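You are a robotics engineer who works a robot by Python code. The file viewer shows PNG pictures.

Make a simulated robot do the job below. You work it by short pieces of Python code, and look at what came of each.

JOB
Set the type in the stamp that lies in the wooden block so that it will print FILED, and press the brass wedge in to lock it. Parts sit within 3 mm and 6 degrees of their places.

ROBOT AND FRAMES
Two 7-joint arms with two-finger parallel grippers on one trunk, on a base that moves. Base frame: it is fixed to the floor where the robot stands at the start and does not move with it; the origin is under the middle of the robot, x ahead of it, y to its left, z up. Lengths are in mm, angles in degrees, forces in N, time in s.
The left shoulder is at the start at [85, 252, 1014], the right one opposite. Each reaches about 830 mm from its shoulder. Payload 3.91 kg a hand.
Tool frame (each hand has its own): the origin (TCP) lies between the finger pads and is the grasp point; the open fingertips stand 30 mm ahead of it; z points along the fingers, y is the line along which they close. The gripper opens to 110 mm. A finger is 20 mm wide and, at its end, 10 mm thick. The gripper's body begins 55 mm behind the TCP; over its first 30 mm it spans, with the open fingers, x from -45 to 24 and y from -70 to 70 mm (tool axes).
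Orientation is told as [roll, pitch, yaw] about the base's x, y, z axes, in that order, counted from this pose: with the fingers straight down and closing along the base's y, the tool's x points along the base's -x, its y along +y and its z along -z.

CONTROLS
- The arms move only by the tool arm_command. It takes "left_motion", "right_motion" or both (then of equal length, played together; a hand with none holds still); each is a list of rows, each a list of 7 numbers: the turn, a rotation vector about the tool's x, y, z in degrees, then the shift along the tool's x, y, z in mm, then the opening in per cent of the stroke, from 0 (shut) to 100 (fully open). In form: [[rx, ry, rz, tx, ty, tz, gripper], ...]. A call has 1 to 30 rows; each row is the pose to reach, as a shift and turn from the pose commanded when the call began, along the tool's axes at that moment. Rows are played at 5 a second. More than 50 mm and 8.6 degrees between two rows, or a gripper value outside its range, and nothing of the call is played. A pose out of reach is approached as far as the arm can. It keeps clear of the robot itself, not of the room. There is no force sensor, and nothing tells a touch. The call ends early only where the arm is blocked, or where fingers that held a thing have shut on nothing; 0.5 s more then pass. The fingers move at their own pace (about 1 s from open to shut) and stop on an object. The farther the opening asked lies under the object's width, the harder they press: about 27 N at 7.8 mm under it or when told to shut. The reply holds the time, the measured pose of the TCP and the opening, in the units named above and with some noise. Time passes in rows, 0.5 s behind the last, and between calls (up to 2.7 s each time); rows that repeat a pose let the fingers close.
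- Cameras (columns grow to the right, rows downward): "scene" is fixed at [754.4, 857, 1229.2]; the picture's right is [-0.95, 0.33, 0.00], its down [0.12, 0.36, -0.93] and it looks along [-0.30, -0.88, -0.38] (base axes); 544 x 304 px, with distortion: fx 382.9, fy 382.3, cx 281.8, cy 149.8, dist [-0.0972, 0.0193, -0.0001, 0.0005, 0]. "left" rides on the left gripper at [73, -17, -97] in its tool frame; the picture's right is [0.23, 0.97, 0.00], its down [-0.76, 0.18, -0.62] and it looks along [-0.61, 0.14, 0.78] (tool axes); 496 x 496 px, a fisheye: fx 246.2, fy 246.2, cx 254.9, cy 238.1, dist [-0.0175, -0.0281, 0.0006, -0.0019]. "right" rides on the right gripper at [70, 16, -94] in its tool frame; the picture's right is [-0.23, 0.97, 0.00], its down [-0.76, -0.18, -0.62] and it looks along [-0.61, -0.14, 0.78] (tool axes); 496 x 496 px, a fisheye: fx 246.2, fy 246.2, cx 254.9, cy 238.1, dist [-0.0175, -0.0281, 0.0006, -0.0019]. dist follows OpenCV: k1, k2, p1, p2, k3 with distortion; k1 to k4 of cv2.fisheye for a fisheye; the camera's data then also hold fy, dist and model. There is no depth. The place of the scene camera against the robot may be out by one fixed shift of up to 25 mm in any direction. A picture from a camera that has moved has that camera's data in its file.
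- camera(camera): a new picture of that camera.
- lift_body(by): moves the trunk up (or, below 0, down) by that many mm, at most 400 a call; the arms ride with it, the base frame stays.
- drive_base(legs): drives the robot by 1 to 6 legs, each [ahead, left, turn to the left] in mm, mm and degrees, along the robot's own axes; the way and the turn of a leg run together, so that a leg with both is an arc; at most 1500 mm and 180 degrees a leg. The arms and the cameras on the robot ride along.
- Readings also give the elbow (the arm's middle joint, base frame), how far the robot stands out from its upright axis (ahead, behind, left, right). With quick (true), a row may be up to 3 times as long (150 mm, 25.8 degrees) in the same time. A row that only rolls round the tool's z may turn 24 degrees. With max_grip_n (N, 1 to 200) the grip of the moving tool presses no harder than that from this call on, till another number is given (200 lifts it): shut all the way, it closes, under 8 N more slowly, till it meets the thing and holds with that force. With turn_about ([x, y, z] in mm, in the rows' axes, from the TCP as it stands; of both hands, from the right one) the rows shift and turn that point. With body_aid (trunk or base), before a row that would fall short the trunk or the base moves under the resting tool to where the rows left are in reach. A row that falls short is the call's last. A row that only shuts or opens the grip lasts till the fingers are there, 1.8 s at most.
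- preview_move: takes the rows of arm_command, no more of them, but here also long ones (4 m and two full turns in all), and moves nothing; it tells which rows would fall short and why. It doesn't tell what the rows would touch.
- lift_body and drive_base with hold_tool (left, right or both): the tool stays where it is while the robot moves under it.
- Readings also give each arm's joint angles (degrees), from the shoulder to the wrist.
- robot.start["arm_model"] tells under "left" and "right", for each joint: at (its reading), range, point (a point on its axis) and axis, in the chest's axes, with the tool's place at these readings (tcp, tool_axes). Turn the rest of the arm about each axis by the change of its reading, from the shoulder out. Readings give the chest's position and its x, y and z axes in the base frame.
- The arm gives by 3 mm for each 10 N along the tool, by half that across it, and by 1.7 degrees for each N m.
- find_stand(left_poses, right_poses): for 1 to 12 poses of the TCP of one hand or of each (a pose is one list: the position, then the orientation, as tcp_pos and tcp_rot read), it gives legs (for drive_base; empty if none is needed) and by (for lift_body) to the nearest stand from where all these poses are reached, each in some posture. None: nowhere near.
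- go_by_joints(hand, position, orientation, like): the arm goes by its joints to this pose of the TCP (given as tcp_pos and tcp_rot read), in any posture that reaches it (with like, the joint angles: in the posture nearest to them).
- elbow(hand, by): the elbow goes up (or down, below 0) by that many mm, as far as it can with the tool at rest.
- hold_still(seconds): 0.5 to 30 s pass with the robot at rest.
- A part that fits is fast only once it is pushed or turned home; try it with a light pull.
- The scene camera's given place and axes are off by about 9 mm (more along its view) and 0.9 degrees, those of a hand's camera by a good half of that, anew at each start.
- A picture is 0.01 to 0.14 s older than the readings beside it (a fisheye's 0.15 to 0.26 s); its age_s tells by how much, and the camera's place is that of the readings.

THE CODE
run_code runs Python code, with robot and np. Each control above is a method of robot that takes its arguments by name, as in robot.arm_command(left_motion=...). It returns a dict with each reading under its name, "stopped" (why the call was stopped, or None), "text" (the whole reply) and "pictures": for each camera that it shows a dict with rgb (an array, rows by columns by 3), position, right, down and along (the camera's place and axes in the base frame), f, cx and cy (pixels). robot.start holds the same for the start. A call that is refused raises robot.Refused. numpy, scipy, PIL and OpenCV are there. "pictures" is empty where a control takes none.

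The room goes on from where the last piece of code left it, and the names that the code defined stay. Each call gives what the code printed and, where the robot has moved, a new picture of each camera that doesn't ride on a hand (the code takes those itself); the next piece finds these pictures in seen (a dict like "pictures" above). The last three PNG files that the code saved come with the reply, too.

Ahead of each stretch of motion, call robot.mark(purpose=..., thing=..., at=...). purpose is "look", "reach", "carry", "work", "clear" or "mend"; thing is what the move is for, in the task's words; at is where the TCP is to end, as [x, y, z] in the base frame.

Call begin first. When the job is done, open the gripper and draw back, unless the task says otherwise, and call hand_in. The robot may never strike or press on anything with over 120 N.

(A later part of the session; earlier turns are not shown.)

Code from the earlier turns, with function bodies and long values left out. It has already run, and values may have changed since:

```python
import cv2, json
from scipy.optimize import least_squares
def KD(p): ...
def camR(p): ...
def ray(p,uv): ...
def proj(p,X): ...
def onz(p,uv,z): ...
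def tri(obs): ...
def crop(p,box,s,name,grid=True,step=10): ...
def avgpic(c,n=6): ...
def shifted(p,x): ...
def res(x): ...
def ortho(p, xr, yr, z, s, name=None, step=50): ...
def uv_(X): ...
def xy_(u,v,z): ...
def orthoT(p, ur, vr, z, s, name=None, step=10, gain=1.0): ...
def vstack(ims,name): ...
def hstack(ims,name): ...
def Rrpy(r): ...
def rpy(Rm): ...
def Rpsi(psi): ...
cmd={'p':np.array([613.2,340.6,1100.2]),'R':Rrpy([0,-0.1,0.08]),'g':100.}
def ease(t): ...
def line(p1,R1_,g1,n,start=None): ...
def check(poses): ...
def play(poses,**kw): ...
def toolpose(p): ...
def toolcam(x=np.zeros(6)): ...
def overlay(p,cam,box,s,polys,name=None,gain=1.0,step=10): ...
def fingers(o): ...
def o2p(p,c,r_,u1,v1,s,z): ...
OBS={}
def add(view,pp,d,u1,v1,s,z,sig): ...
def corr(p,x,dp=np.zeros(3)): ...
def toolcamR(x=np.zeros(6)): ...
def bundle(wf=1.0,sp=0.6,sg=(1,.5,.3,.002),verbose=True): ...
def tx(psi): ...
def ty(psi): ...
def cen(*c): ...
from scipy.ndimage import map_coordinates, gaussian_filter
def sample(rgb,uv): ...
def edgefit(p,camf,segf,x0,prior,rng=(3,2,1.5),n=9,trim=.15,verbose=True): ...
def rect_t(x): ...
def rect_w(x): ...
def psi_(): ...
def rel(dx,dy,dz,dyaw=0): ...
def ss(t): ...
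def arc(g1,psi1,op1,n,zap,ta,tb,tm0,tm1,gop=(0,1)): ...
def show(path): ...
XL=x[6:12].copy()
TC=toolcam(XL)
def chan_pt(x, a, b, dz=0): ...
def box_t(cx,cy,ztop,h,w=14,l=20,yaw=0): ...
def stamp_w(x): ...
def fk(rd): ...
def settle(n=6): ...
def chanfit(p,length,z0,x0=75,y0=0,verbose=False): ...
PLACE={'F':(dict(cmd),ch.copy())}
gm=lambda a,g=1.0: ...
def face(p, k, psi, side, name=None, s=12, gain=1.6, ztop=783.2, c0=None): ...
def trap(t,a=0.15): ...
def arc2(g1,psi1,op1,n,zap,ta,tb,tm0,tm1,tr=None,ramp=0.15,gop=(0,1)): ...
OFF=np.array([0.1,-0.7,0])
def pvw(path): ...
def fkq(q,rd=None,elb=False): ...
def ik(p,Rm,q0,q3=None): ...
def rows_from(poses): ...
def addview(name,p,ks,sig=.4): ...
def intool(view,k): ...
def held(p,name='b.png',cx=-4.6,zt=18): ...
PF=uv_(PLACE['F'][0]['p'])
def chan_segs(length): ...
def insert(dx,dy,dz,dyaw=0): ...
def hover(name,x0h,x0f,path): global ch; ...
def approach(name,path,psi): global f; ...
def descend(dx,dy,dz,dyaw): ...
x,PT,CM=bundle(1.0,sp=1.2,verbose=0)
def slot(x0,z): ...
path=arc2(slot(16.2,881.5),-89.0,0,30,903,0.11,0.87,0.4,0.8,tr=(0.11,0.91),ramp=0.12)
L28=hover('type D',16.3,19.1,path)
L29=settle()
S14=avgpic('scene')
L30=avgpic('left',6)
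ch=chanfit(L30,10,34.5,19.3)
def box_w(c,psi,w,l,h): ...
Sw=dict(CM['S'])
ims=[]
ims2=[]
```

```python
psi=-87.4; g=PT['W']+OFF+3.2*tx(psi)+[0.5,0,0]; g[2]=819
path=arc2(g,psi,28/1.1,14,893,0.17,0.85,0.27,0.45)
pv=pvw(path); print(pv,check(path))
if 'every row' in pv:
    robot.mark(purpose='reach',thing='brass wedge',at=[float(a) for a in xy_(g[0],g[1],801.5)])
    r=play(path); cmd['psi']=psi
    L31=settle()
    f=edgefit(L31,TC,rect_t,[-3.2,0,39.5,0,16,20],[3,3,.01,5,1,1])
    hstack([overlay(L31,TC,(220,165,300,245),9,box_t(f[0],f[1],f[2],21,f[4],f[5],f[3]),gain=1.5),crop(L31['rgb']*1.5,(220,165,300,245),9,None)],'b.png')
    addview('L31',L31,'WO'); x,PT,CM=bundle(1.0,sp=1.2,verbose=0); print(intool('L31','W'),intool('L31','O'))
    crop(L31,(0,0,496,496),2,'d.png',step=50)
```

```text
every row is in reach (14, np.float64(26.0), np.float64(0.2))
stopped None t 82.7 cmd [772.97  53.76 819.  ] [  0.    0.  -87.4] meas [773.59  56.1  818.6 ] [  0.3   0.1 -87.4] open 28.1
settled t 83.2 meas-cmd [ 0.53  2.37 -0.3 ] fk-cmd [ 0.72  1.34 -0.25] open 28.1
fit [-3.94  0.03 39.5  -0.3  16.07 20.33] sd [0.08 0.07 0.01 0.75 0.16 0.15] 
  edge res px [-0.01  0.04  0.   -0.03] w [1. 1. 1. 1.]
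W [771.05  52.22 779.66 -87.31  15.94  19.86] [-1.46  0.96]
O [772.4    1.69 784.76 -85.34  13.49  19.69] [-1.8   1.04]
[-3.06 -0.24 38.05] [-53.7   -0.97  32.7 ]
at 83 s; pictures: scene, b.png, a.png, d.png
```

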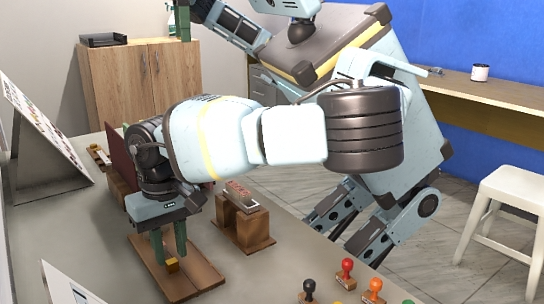

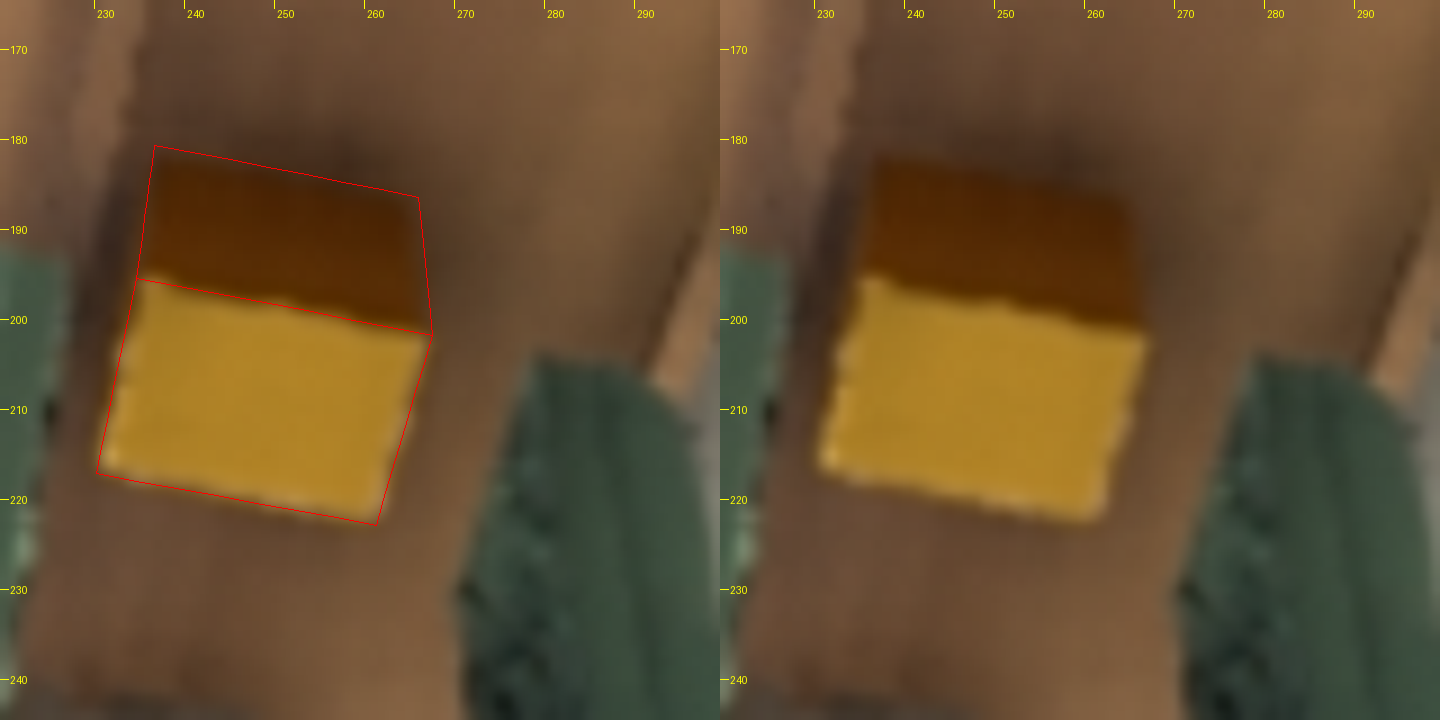

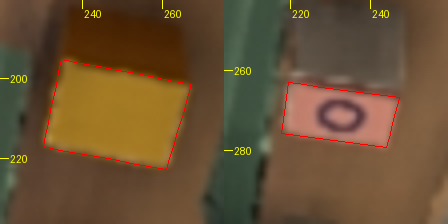

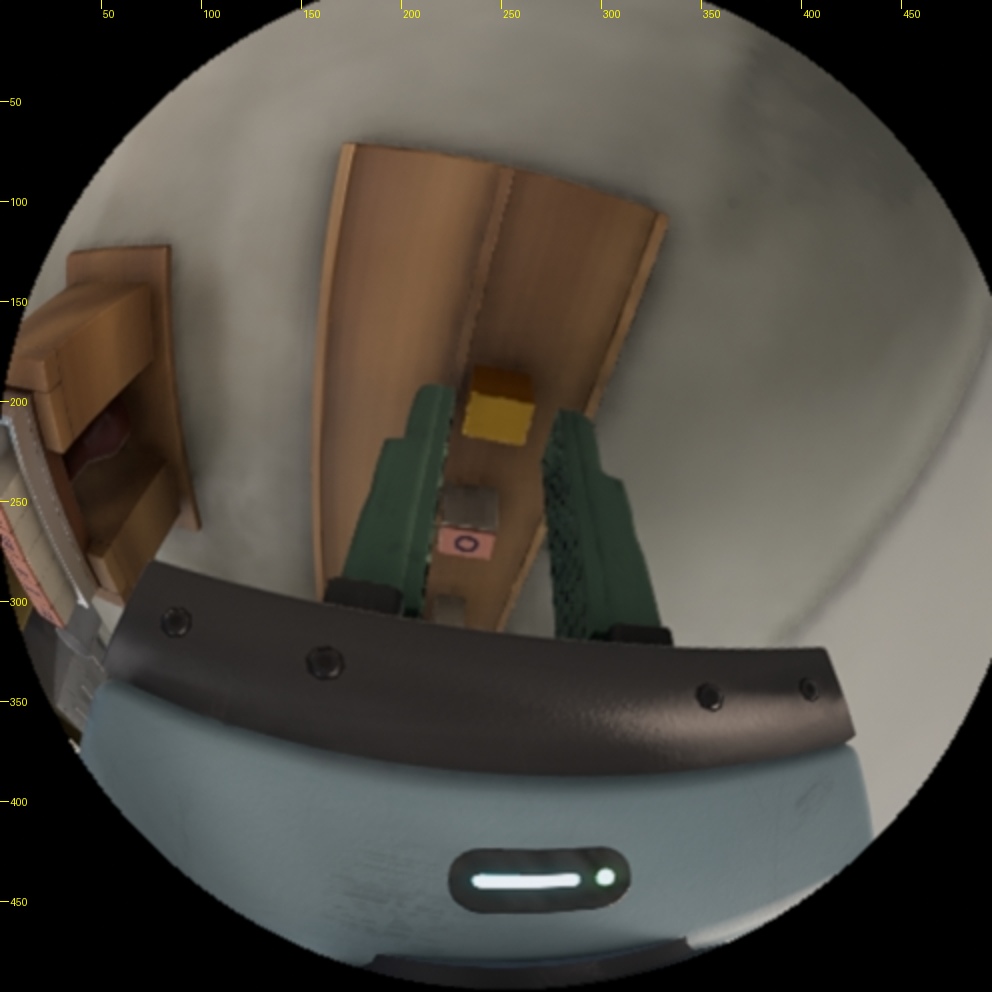

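```python
p1,R1_=rel(-0.2,0,16.6,-0.1)
r=play(line(p1,R1_,cmd['g'],4)+[(p1,R1_,0)],max_grip_n=200)
L32=avgpic('left',8)
def wedge_segs(x):
    s=rect_t([x[0],x[1],x[2],x[3],x[4],x[5]]); return [s[0],s[2],s[3]]
fw=edgefit(L32,TC,wedge_segs,[-3.2,0,22,0,16,20],[3,3,.01,5,1,.01])
def heldw(p,fw,name='b.png',extra=[]):
    hstack([overlay(p,TC,(218,170,288,270),10,box_t(fw[0],fw[1],fw[2],20.7,16,20)+extra,gain=1.6),crop(p['rgb']*1.6,(218,170,288,270),10,None)],name)
heldw(L32,fw)
addview('L32',L32,'O'); OBS[('L32','W')]=(proj(TC,fw[:3])[0],.4); x,PT,CM=bundle(1.0,sp=1.2,verbose=0); print(intool('L32','W'),intool('L32','O'))
Sw=avgpic('scene'); crop(Sw['rgb']*1.4,(140,225,200,290),14,'c.png')
```

```text
stopped None t 84.7 cmd [772.97  53.56 802.4 ] [  0.    0.  -87.3] meas [773.26  53.59 802.5 ] [  0.2   0.1 -87.3] open 18.9
fit [-2.51 -0.2  22.   -1.19 16.02 20.  ] sd [0.08 0.09 0.01 0.82 0.16 0.01] 
  edge res px [0. 0. 0.] w [1. 1. 1.]
O [774.04   0.12 784.73 -85.3   13.61  19.68] [-0.04 -0.58]
[-2.36 -0.53 21.76] [-53.03  -1.36  16.41]
at 85 s; pictures: scene, b.png, a.png, c.png
```

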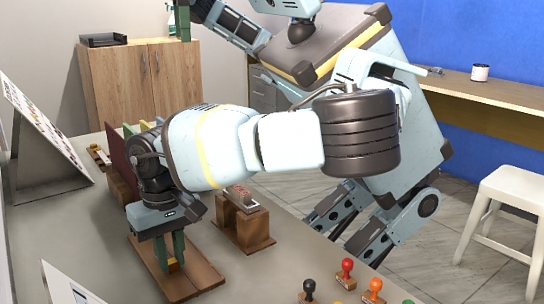

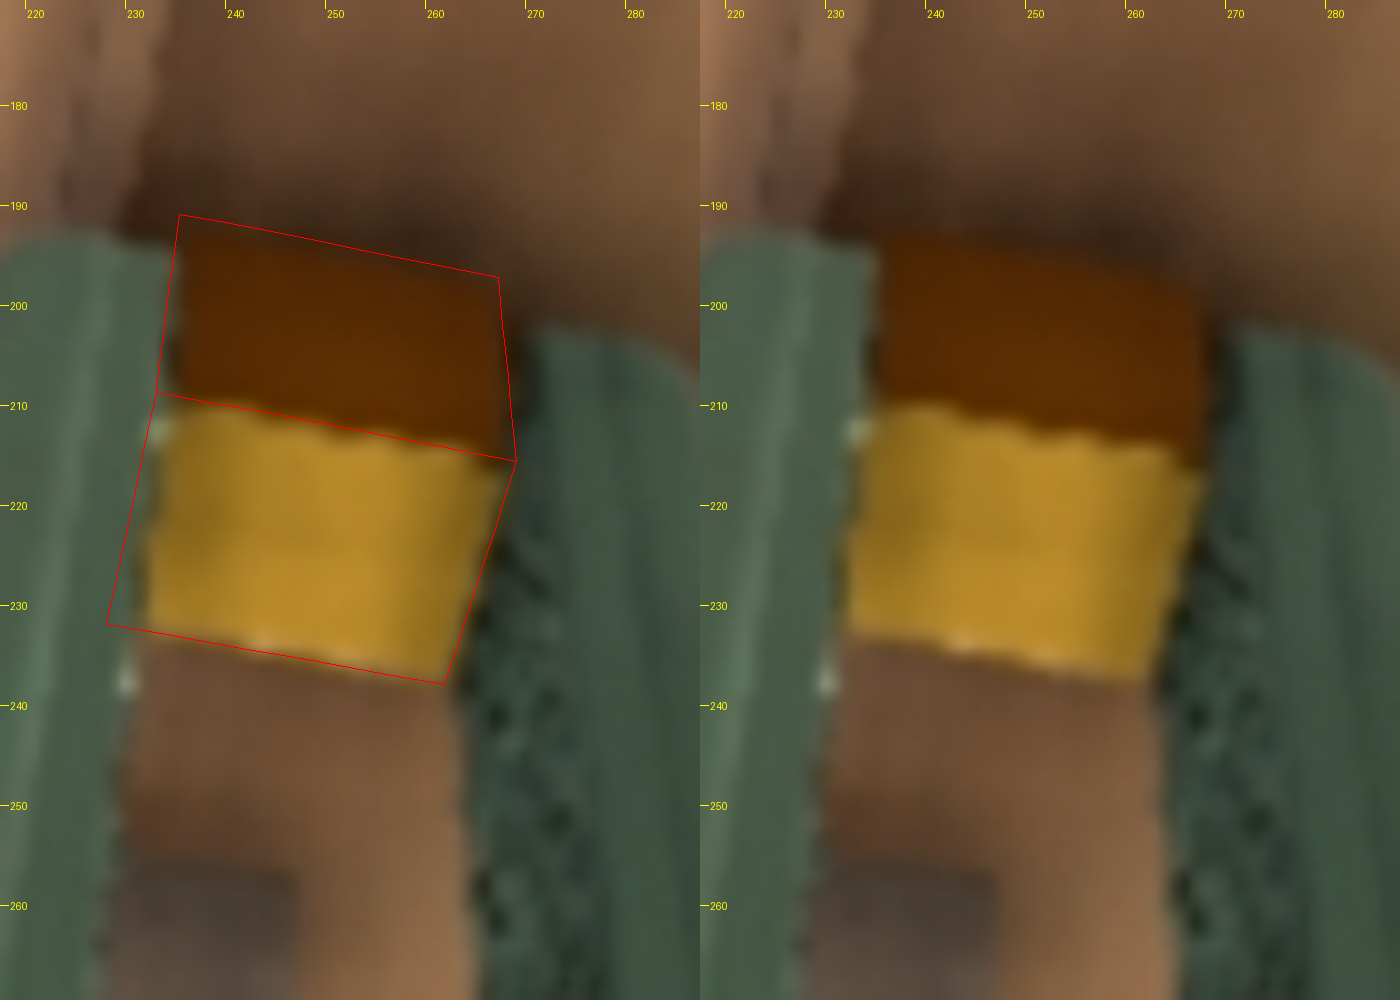

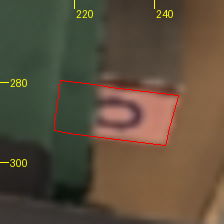

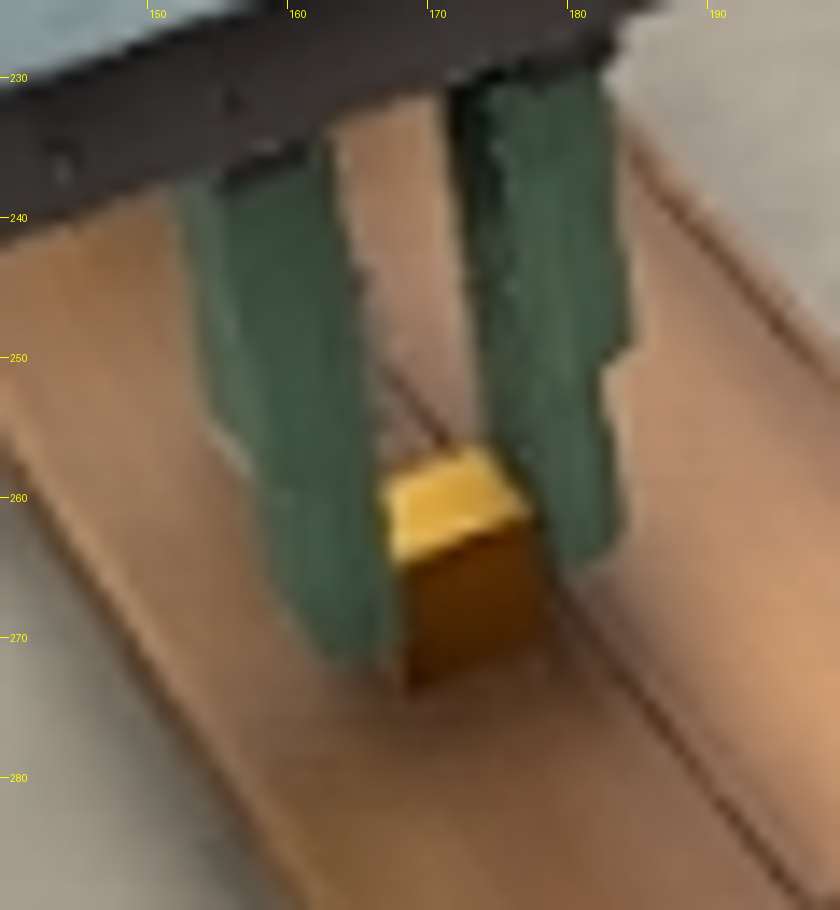

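```python
g=slot(5.7,880.5)+[0.1,0,0]
path=arc2(g,-89.0,0,18,901,0.17,0.79,0.48,0.7); show(path)
pv=pvw(path); print(pv,check(path))
if 'every row' in pv:
    robot.mark(purpose='carry',thing='brass wedge',at=[float(a) for a in xy_(*slot(6.4,869))])
    r=play(path); cmd['psi']=psi_(); print(r['left_joint angles'])
    L33=settle(8)
    fw=edgefit(L33,TC,wedge_segs,[-2.5,0,21.9,0,16,20],[3,3,.01,5,1,.01],rng=(1.5,1.2))
    heldw(L33,fw)
    hstack([crop(L28['rgb']*1.4,(205,100,315,250),6,None),crop(L33['rgb']*1.4,(205,100,315,250),6,None)],'a.png')
    s_=avgpic('scene'); crop(s_['rgb']*1.2,(205,150,285,230),12,'c.png')
```

```text
[772.97  53.56 808.  ] -87.3 0.0
[772.97  53.56 818.16] -87.3 0.0
[772.97  53.56 831.51] -87.3 0.0
[766.79  53.22 846.69] -87.3 0.0
[755.23  52.58 862.3 ] -87.5 0.0
[739.64  51.72 876.97] -87.7 0.0
[721.12  50.69 889.34] -87.9 0.0
[700.78  49.57 898.02] -88.0 0.0
[679.73  48.41 901.  ] -88.2 0.0
[659.08  47.27 901.  ] -88.4 0.0
[639.94  46.21 901.  ] -88.6 0.0
[623.42  45.3  901.  ] -88.8 0.0
[610.62  44.59 900.38] -88.9 0.0
[602.66  44.15 897.11] -89.0 0.0
[601.67  44.1  892.31] -89.0 0.0
[601.67  44.1  887.16] -89.0 0.0
[601.67  44.1  882.84] -89.0 0.0
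[601.67  44.1  880.5 ] -89.0 0
(18, np.float64(22.3), np.float64(0.2))
every row is in reach (18, np.float64(22.3), np.float64(0.2))
stopped None t 88.7 cmd [601.67  44.1  880.5 ] [  0.   0. -89.] meas [602.35  45.92 880.9 ] [  0.    0.  -88.8] open 18.9
[-24.0, 116.1, 68.6, 140.1, 103.7, -84.4, 0.7]
settled t 89.2 meas-cmd [0.67 1.82 0.5 ] fk-cmd [ 1.03  0.79 -0.51] open 18.9
fit [-2.5  -0.28 21.9  -2.44 16.12 20.  ] sd [0.1  0.08 0.01 0.97 0.2  0.01] 
  edge res px [-0.04  0.05 -0.01] w [0.72 0.89 1.  ]
at 89 s; pictures: scene, b.png, a.png, c.png
```

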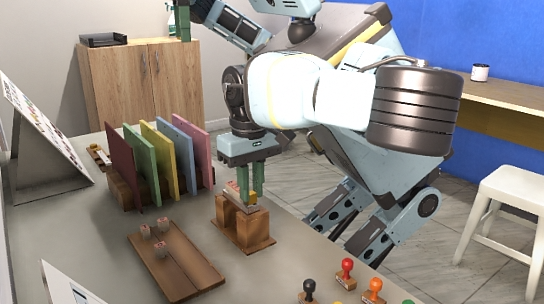

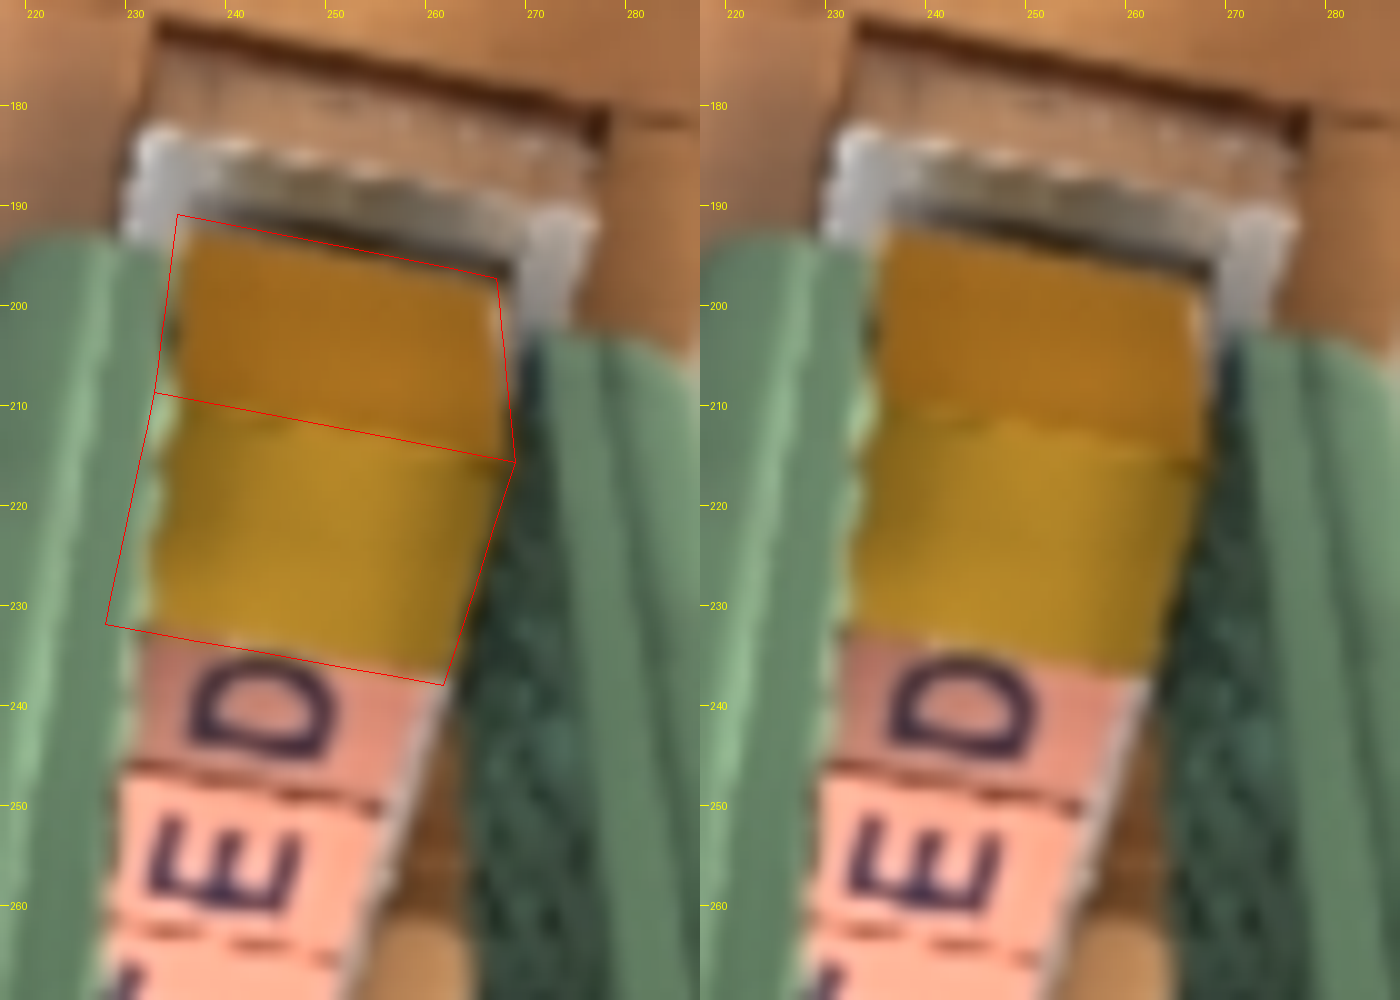

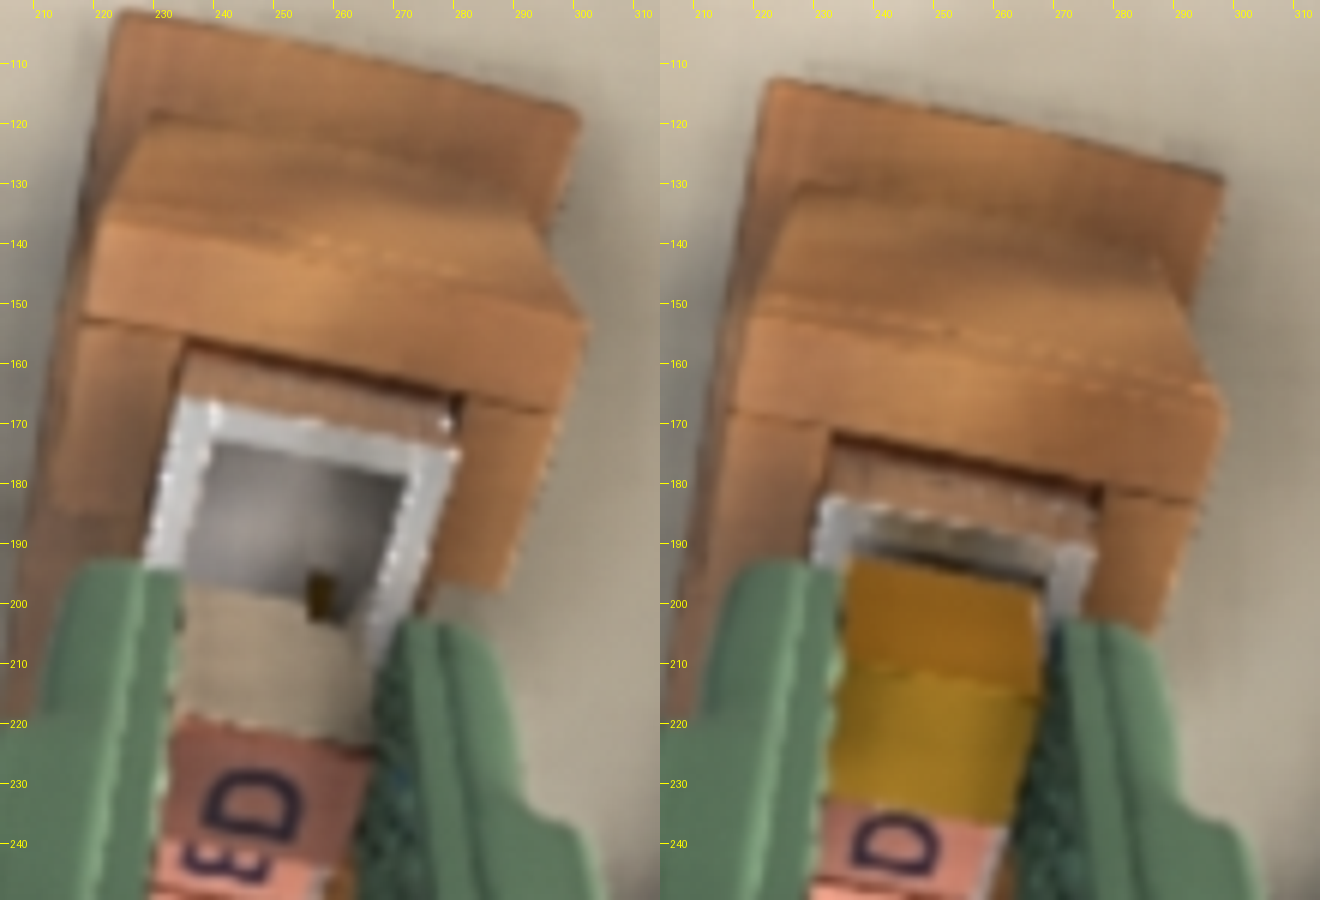

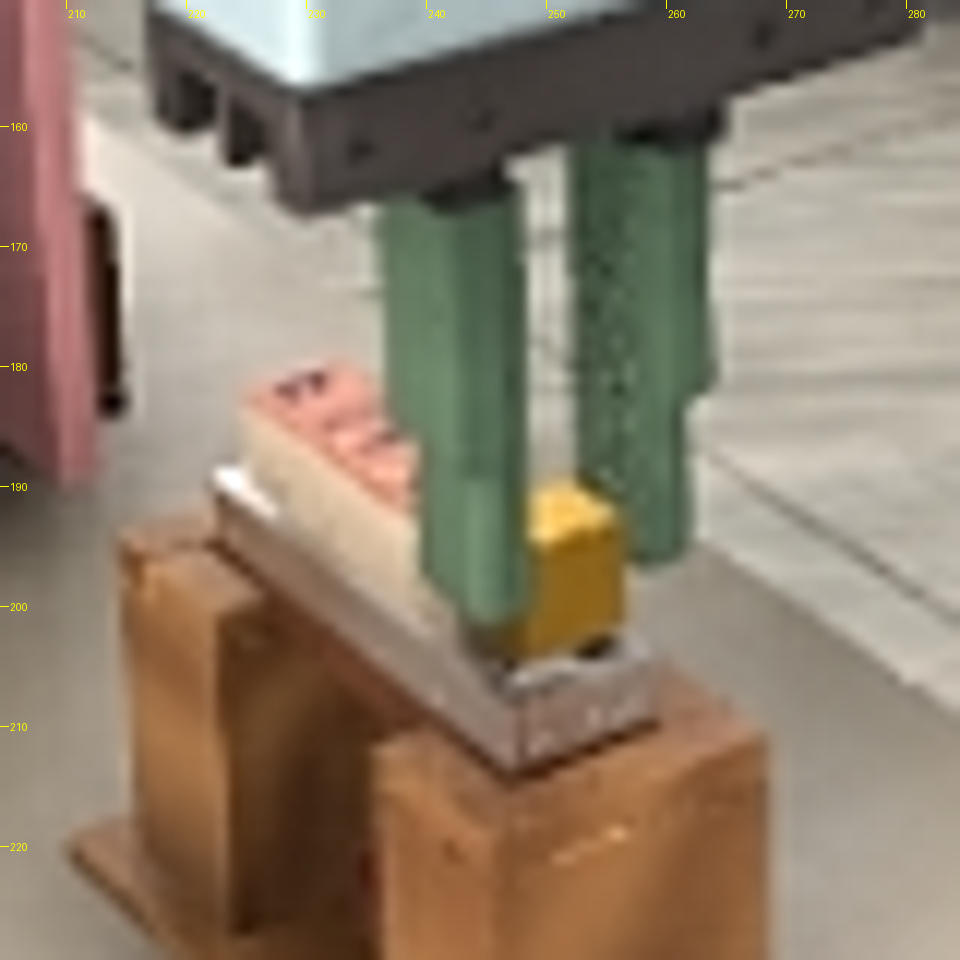

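```python
def end_segs(x):
    h=x[4]/2;t=x[5]; P=lambda a,b: chan_pt(x,a,b)
    return [[P(t-0.5,-h-t),P(-1,-h-t)],[P(t-.5,h+t),P(-4,h+t)],[P(0,-h+2),P(0,h-1)],[P(t,-h-t+1),P(t,h+t-1)]]
def endfit(p,x0,z,y0=0):
    return edgefit(p,TC,end_segs,[x0,y0,z,0,20.3,4.35],[3,3,.01,.2,.01,.01],rng=(2,1.5),n=11,trim=.05)
e28=endfit(L28,16.5,46.5,.3)
e33=endfit(L33,6,45.5,.3)
def full_end(x):
    h=x[4]/2;t=x[5]; P=lambda a,b: chan_pt(x,a,b)
    return [[P(-5,-h-t),P(t,-h-t),P(t,h+t),P(-5,h+t)],[P(-5,-h),P(0,-h),P(0,h),P(-5,h)]]
heldw(L33,fw,extra=full_end(e33))
# seams between the types give the row's place
def seam(p,x0,z):
    return edgefit(p,TC,lambda x:[[[x[0],-7,z],[x[0],8,z]]],[x0],[3],verbose=False)
def prof(p,z,xr,yr=(6.8,8.8)):
    xs=np.arange(xr[0],xr[1],.1); ys=np.linspace(*yr,6); X,Y=np.meshgrid(xs,ys)
    I=sample(np.asarray(p['rgb'],float),proj(TC,np.stack([X.ravel(),Y.ravel(),np.full(X.size,z)],1))).reshape(6,-1,3).mean((0,2))
    return xs[I.argmin()]
print('D/E seam now',prof(L33,45.5-16.1,(-29,-23)),'at D release',prof(L30,34.3-16.1,(-16,-10)))
```

```text
fit [16.37  0.32 46.5  -0.02 20.3   4.35] sd [0.07 0.08 0.01 0.19 0.01 0.01] 
  edge res px [ 0.1  -0.09  0.22 -0.27] w [1. 1. 1. 1.]
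fit [ 5.36  0.97 45.5  -0.02 20.3   4.35] sd [0.08 0.06 0.01 0.19 0.01 0.01] 
  edge res px [ 0.01 -0.01  0.08 -0.3 ] w [1.   1.   1.   0.91]
D/E seam now -26.699999999999967 at D release -13.20000000000001
at 89 s; pictures: b.png
```

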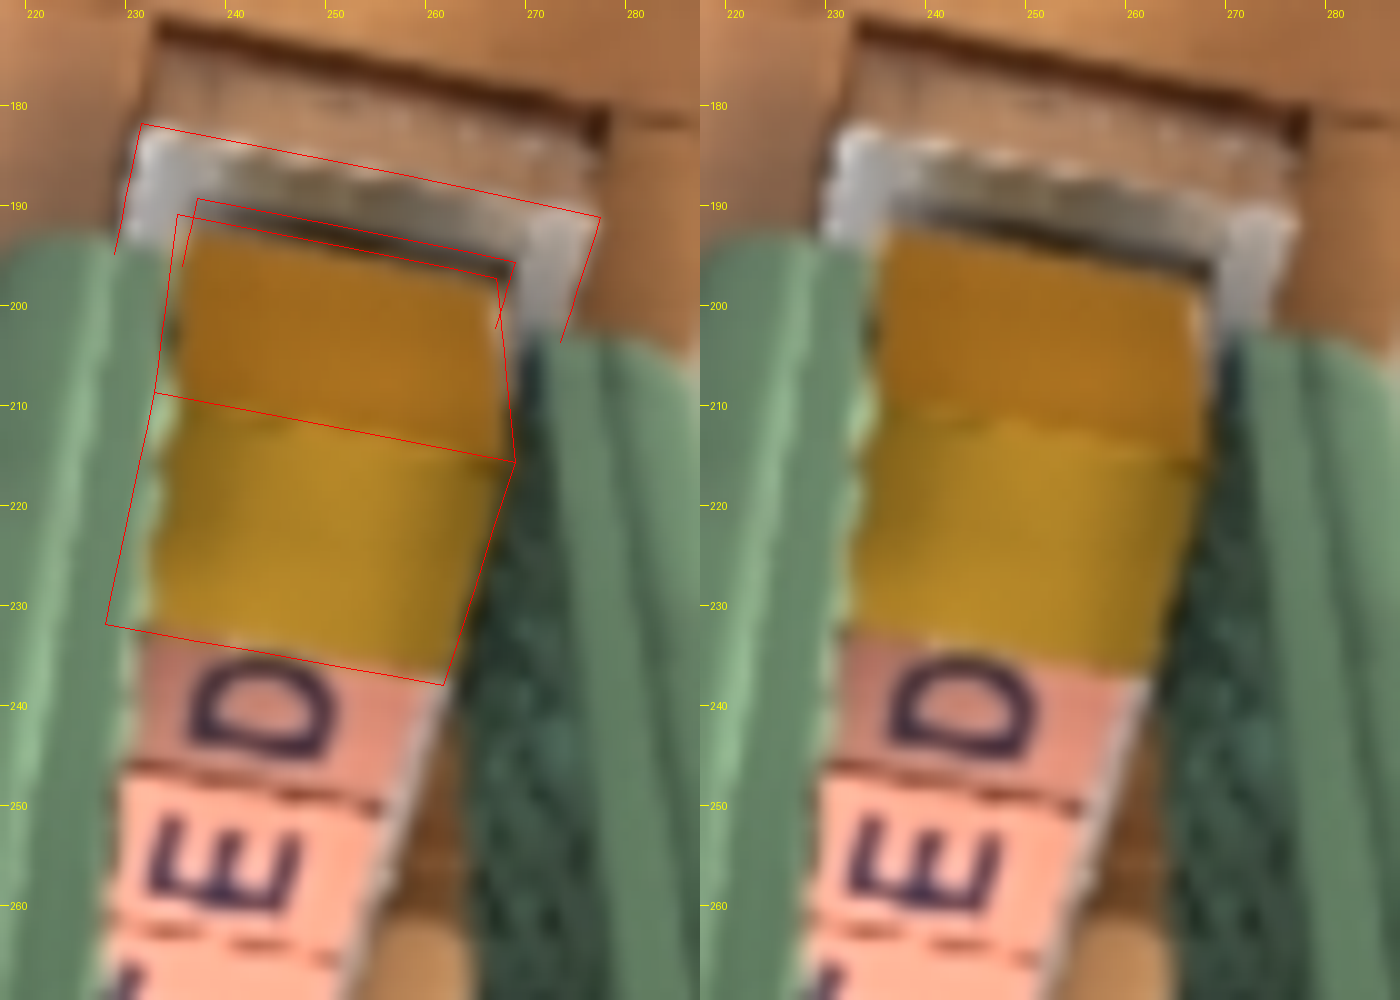

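```python
robot.mark(purpose='work',thing='brass wedge',at=[float(a) for a in rel(-0.8,0.9,13.3)[0]])
st=[(1,0.3),(1,1.3),(1,3.5),(1,6.5),(1,9.5),(1,12),(1,13.3)]
r=play([rel(-0.8*a,0.9*a,b)+(0,) for a,b in st])
L34=settle(8)
fw2=edgefit(L34,TC,wedge_segs,[-2.5,0,21.9,0,16,20],[3,3,.01,5,1,.01],rng=(1.5,1.2))
e34=endfit(L34,6.3,32.3,0)
heldw(L34,fw,extra=full_end(e34))
print('seam',prof(L34,32.3-16.1,(-29,-22)))
hstack([crop(L33['rgb']*1.4,(205,150,315,325),6,None),crop(L34['rgb']*1.4,(205,150,315,325),6,None)],'a.png')
S34=avgpic('scene'); crop(S34['rgb']*1.2,(205,150,285,230),12,'c.png')
```

```text
stopped None t 90.9 cmd [602.58  43.31 867.2 ] [  0.   0. -89.] meas [603.77  45.08 868.  ] [  0.1   0.1 -88.8] open 18.9
settled t 91.4 meas-cmd [1.28 1.74 0.8 ] fk-cmd [1.02 1.21 0.62] open 18.9
fit [-2.61 -0.24 21.9  -1.52 16.06 20.  ] sd [0.09 0.09 0.01 1.03 0.18 0.01] 
  edge res px [ 0.1   0.   -0.03] w [0.77 1.   1.  ]
fit [ 6.05  0.6  32.3  -0.05 20.3   4.34] sd [0.14 0.14 0.01 0.2  0.01 0.01] 
  edge res px [ 0.12 -0.28  0.84 -0.65] w [0.91 0.73 0.97 1.  ]
seam -25.699999999999953
at 91 s; pictures: scene, b.png, a.png, c.png
```

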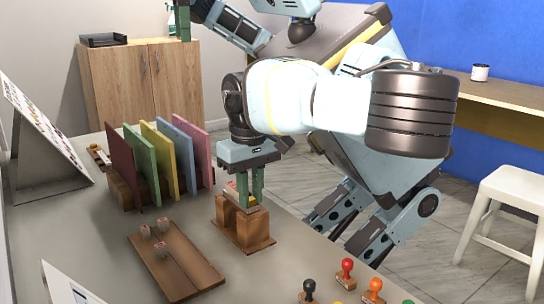

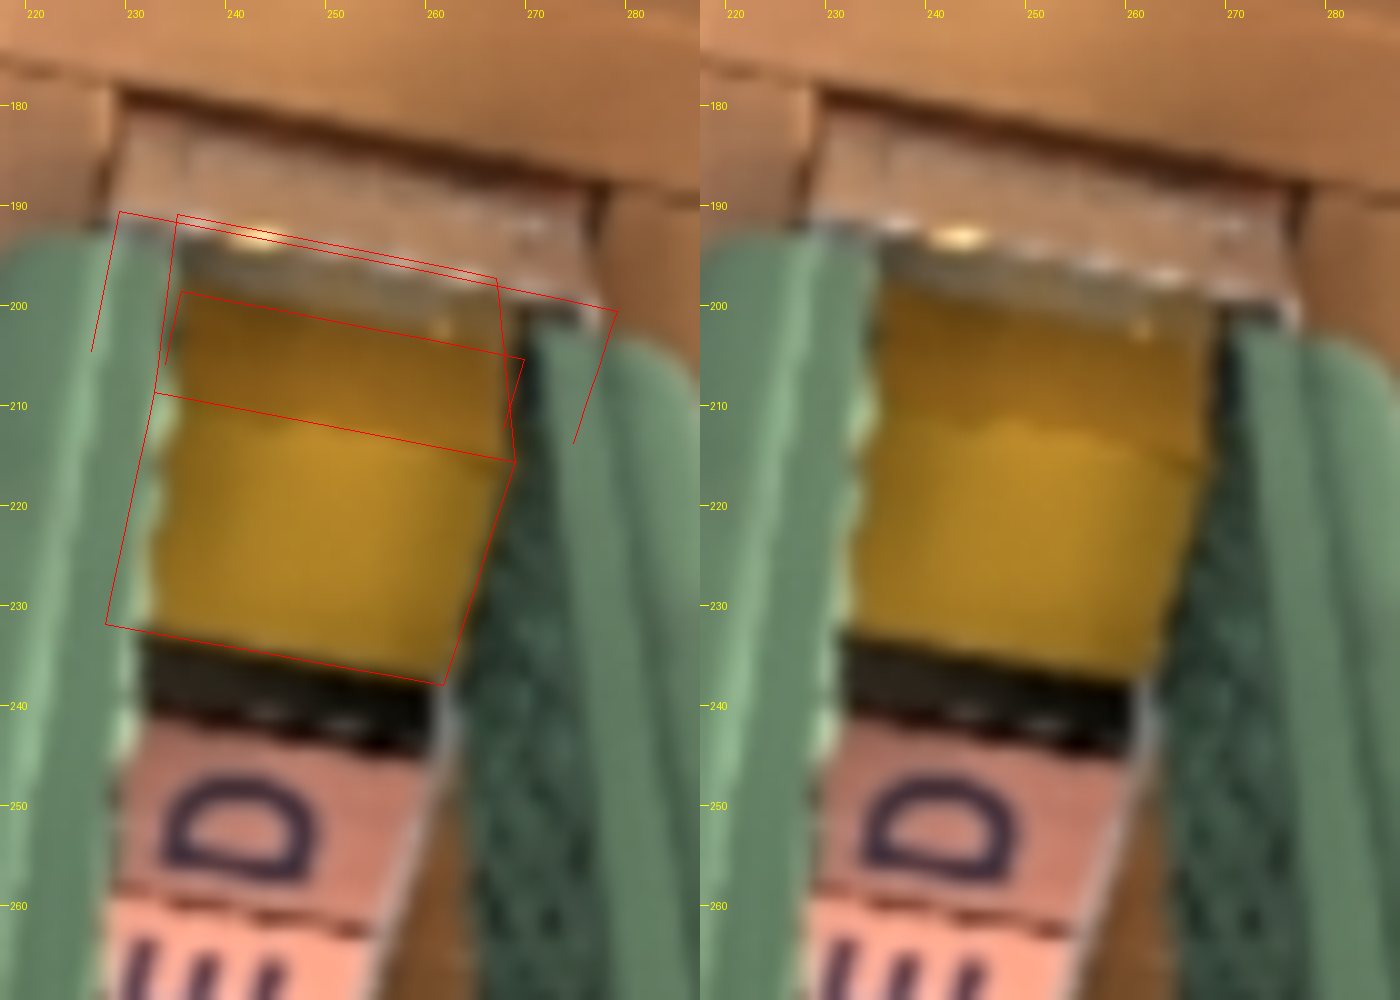

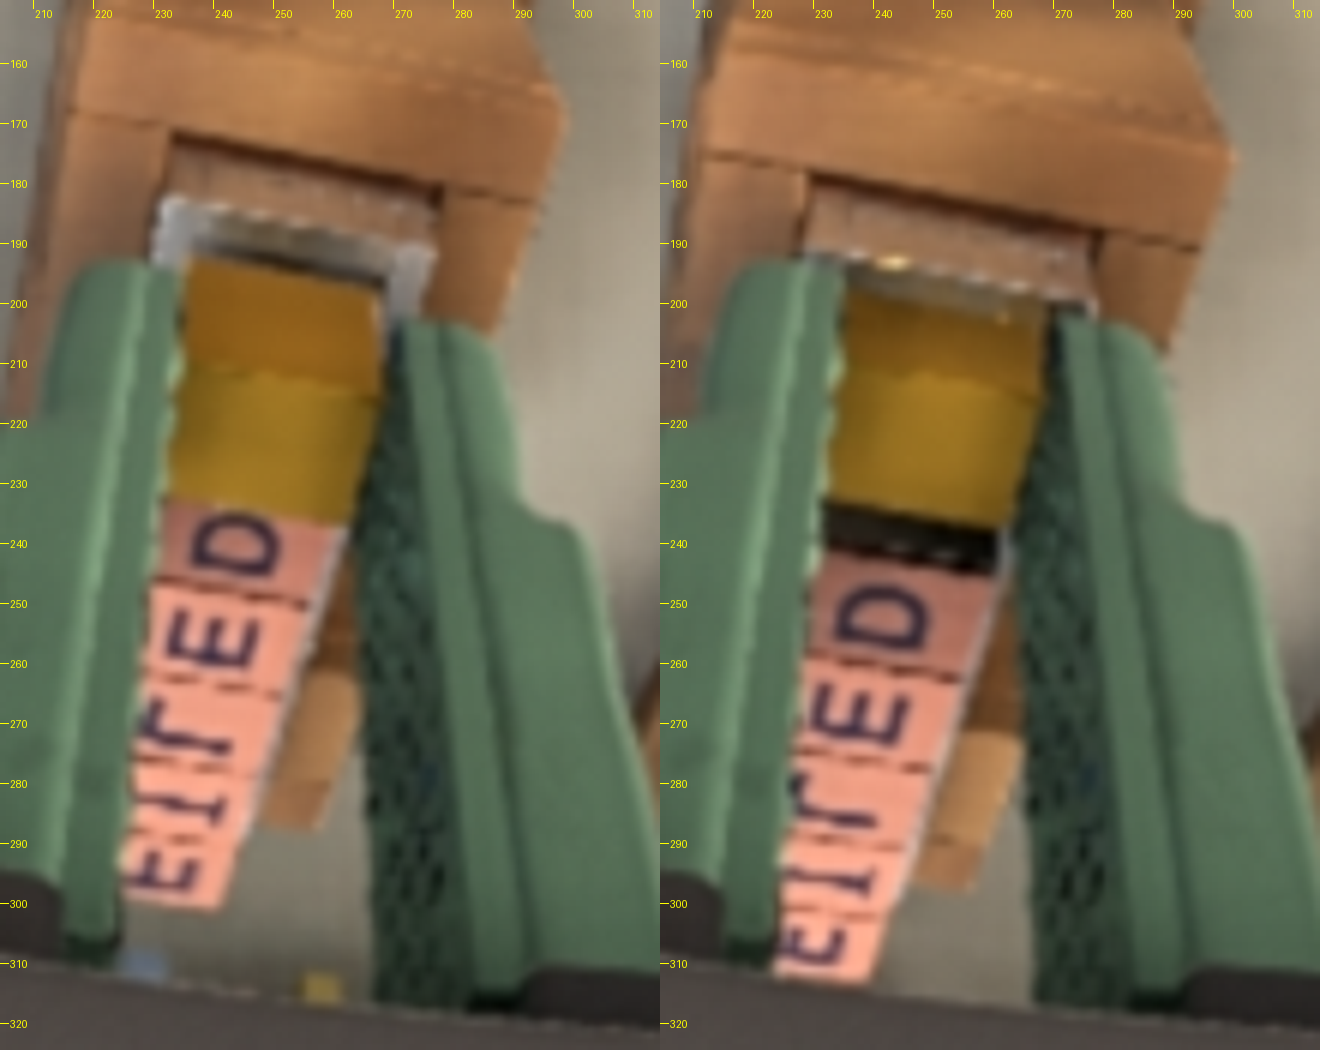

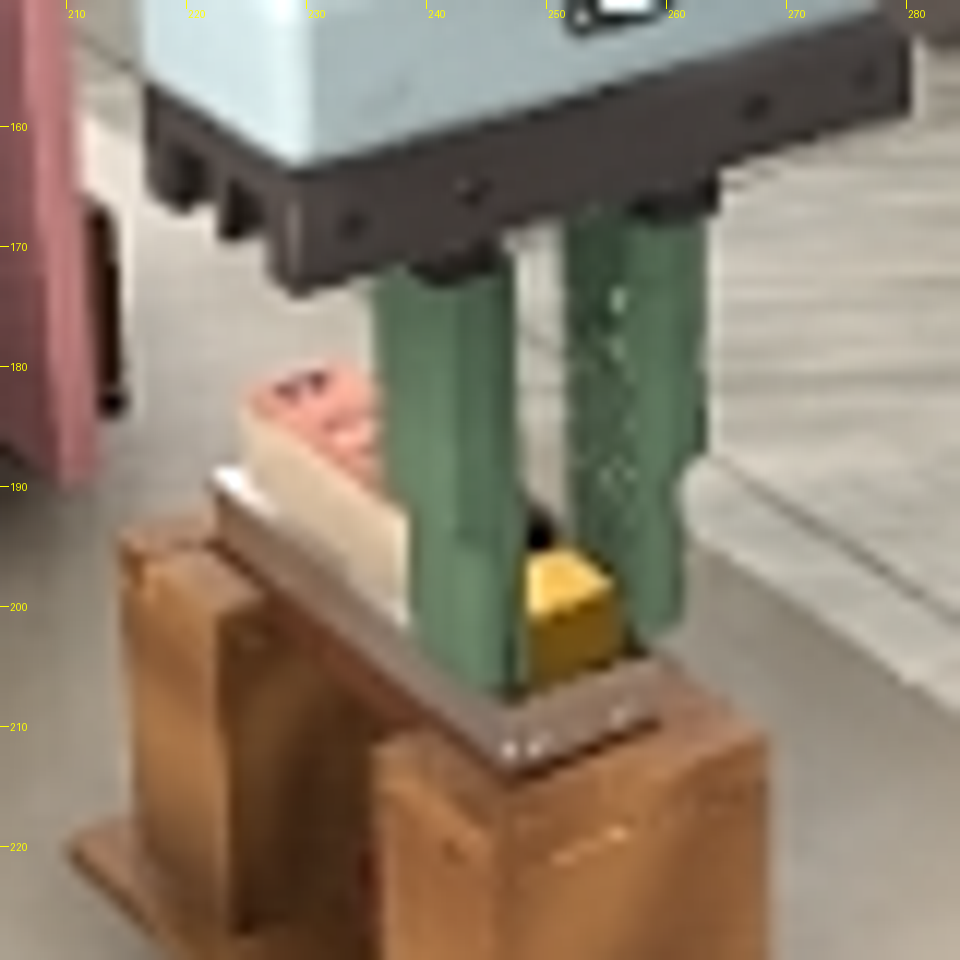

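```python
def plane_pts(poly,z):
    m=np.zeros((496,496),np.uint8); cv2.fillPoly(m,[np.array(poly,np.int32)],1); ys,xs=np.nonzero(m)
    d=np.array([ray(TC,(a,b)) for a,b in zip(xs,ys)]); return TC['position']+d*((z-TC['position'][2])/d[:,2])[:,None]
REG={'types':[plane_pts([(233,245),(256,248),(250,276),(229,273)],16.2),plane_pts([(230,275),(249,278),(238,314),(226,312)],16.2)],
     'block':[plane_pts([(209,168),(226,170),(225,186),(208,184)],42.3),plane_pts([(281,176),(304,172),(294,204),(280,200)],42.3),plane_pts([(254,274),(262,274),(261,301),(246,300)],42.3),plane_pts([(215,108),(305,125),(302,140),(215,122)],113)]}
def register(p,keys,x0=(0,0,0),ref=None,fix=None):
    ref=ref or L34
    g=lambda q: gaussian_filter(np.log(np.asarray(q['rgb'],float)+10),(0.7,0.7,0))
    A,B=g(ref),g(p); Ps=[P for k in keys for P in REG[k]]
    def nz(v): v=v-v.mean(0); return (v/v.std()).ravel()
    T=[nz(sample(A,proj(TC,P))) for P in Ps]
    f=lambda x: np.concatenate([nz(sample(B,proj(TC,P-x)))-t for P,t in zip(Ps,T)]+([[(x[0]-fix)*1e3]] if fix is not None else []))
    s=least_squares(f,np.array(x0,float),diff_step=None,loss='soft_l1',f_scale=.3); return s.x
print('hover',register(L33,['types','block'],(0.8,-.9,-13.3)),register(L33,['block'],(0.8,-.9,-13.3)))
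P0=dict(cmd)
robot.mark(purpose='work',thing='brass wedge',at=[float(a) for a in cmd['p']-[0,0,1]])
r=play([rel(0,0.1,b)+(0,) for b in (2,4.5,6.8,8)])
L35=settle(8)
print('hand moved',register(L35,['types','block']),register(L35,['block']))
fw2=edgefit(L35,TC,wedge_segs,[-2.5,0,21.9,0,16,20],[3,3,.01,5,1,.01],rng=(2.5,1.2))
hstack([crop(L34['rgb']*1.5,(215,170,290,290),9,None),crop(L35['rgb']*1.5,(215,170,290,290),9,None)],'a.png')
S35=avgpic('scene'); hstack([crop(S34['rgb']*1.2,(210,160,280,260),10,None),crop(S35['rgb']*1.2,(210,160,280,260),10,None)],'c.png')
```

```text
hover [  0.46  -1.16 -12.13] [  0.59  -1.33 -12.71]
stopped None t 92.2 cmd [602.68  43.31 859.2 ] [  0.   0. -89.] meas [603.77  45.08 867.9 ] [  0.3  -0.1 -88.9] open 18.9
settled t 92.7 meas-cmd [1.08 1.76 8.7 ] fk-cmd [0.01 1.2  8.22] open 18.9
hand moved [-0.04  0.    0.03] [-0.08  0.08  0.14]
fit [-2.63 -0.27 21.9  -0.83 16.   20.  ] sd [0.11 0.1  0.01 1.08 0.2  0.01] 
  edge res px [ 0.    0.02 -0.04] w [0.53 1.   1.  ]
at 93 s; pictures: scene, a.png, c.png
```

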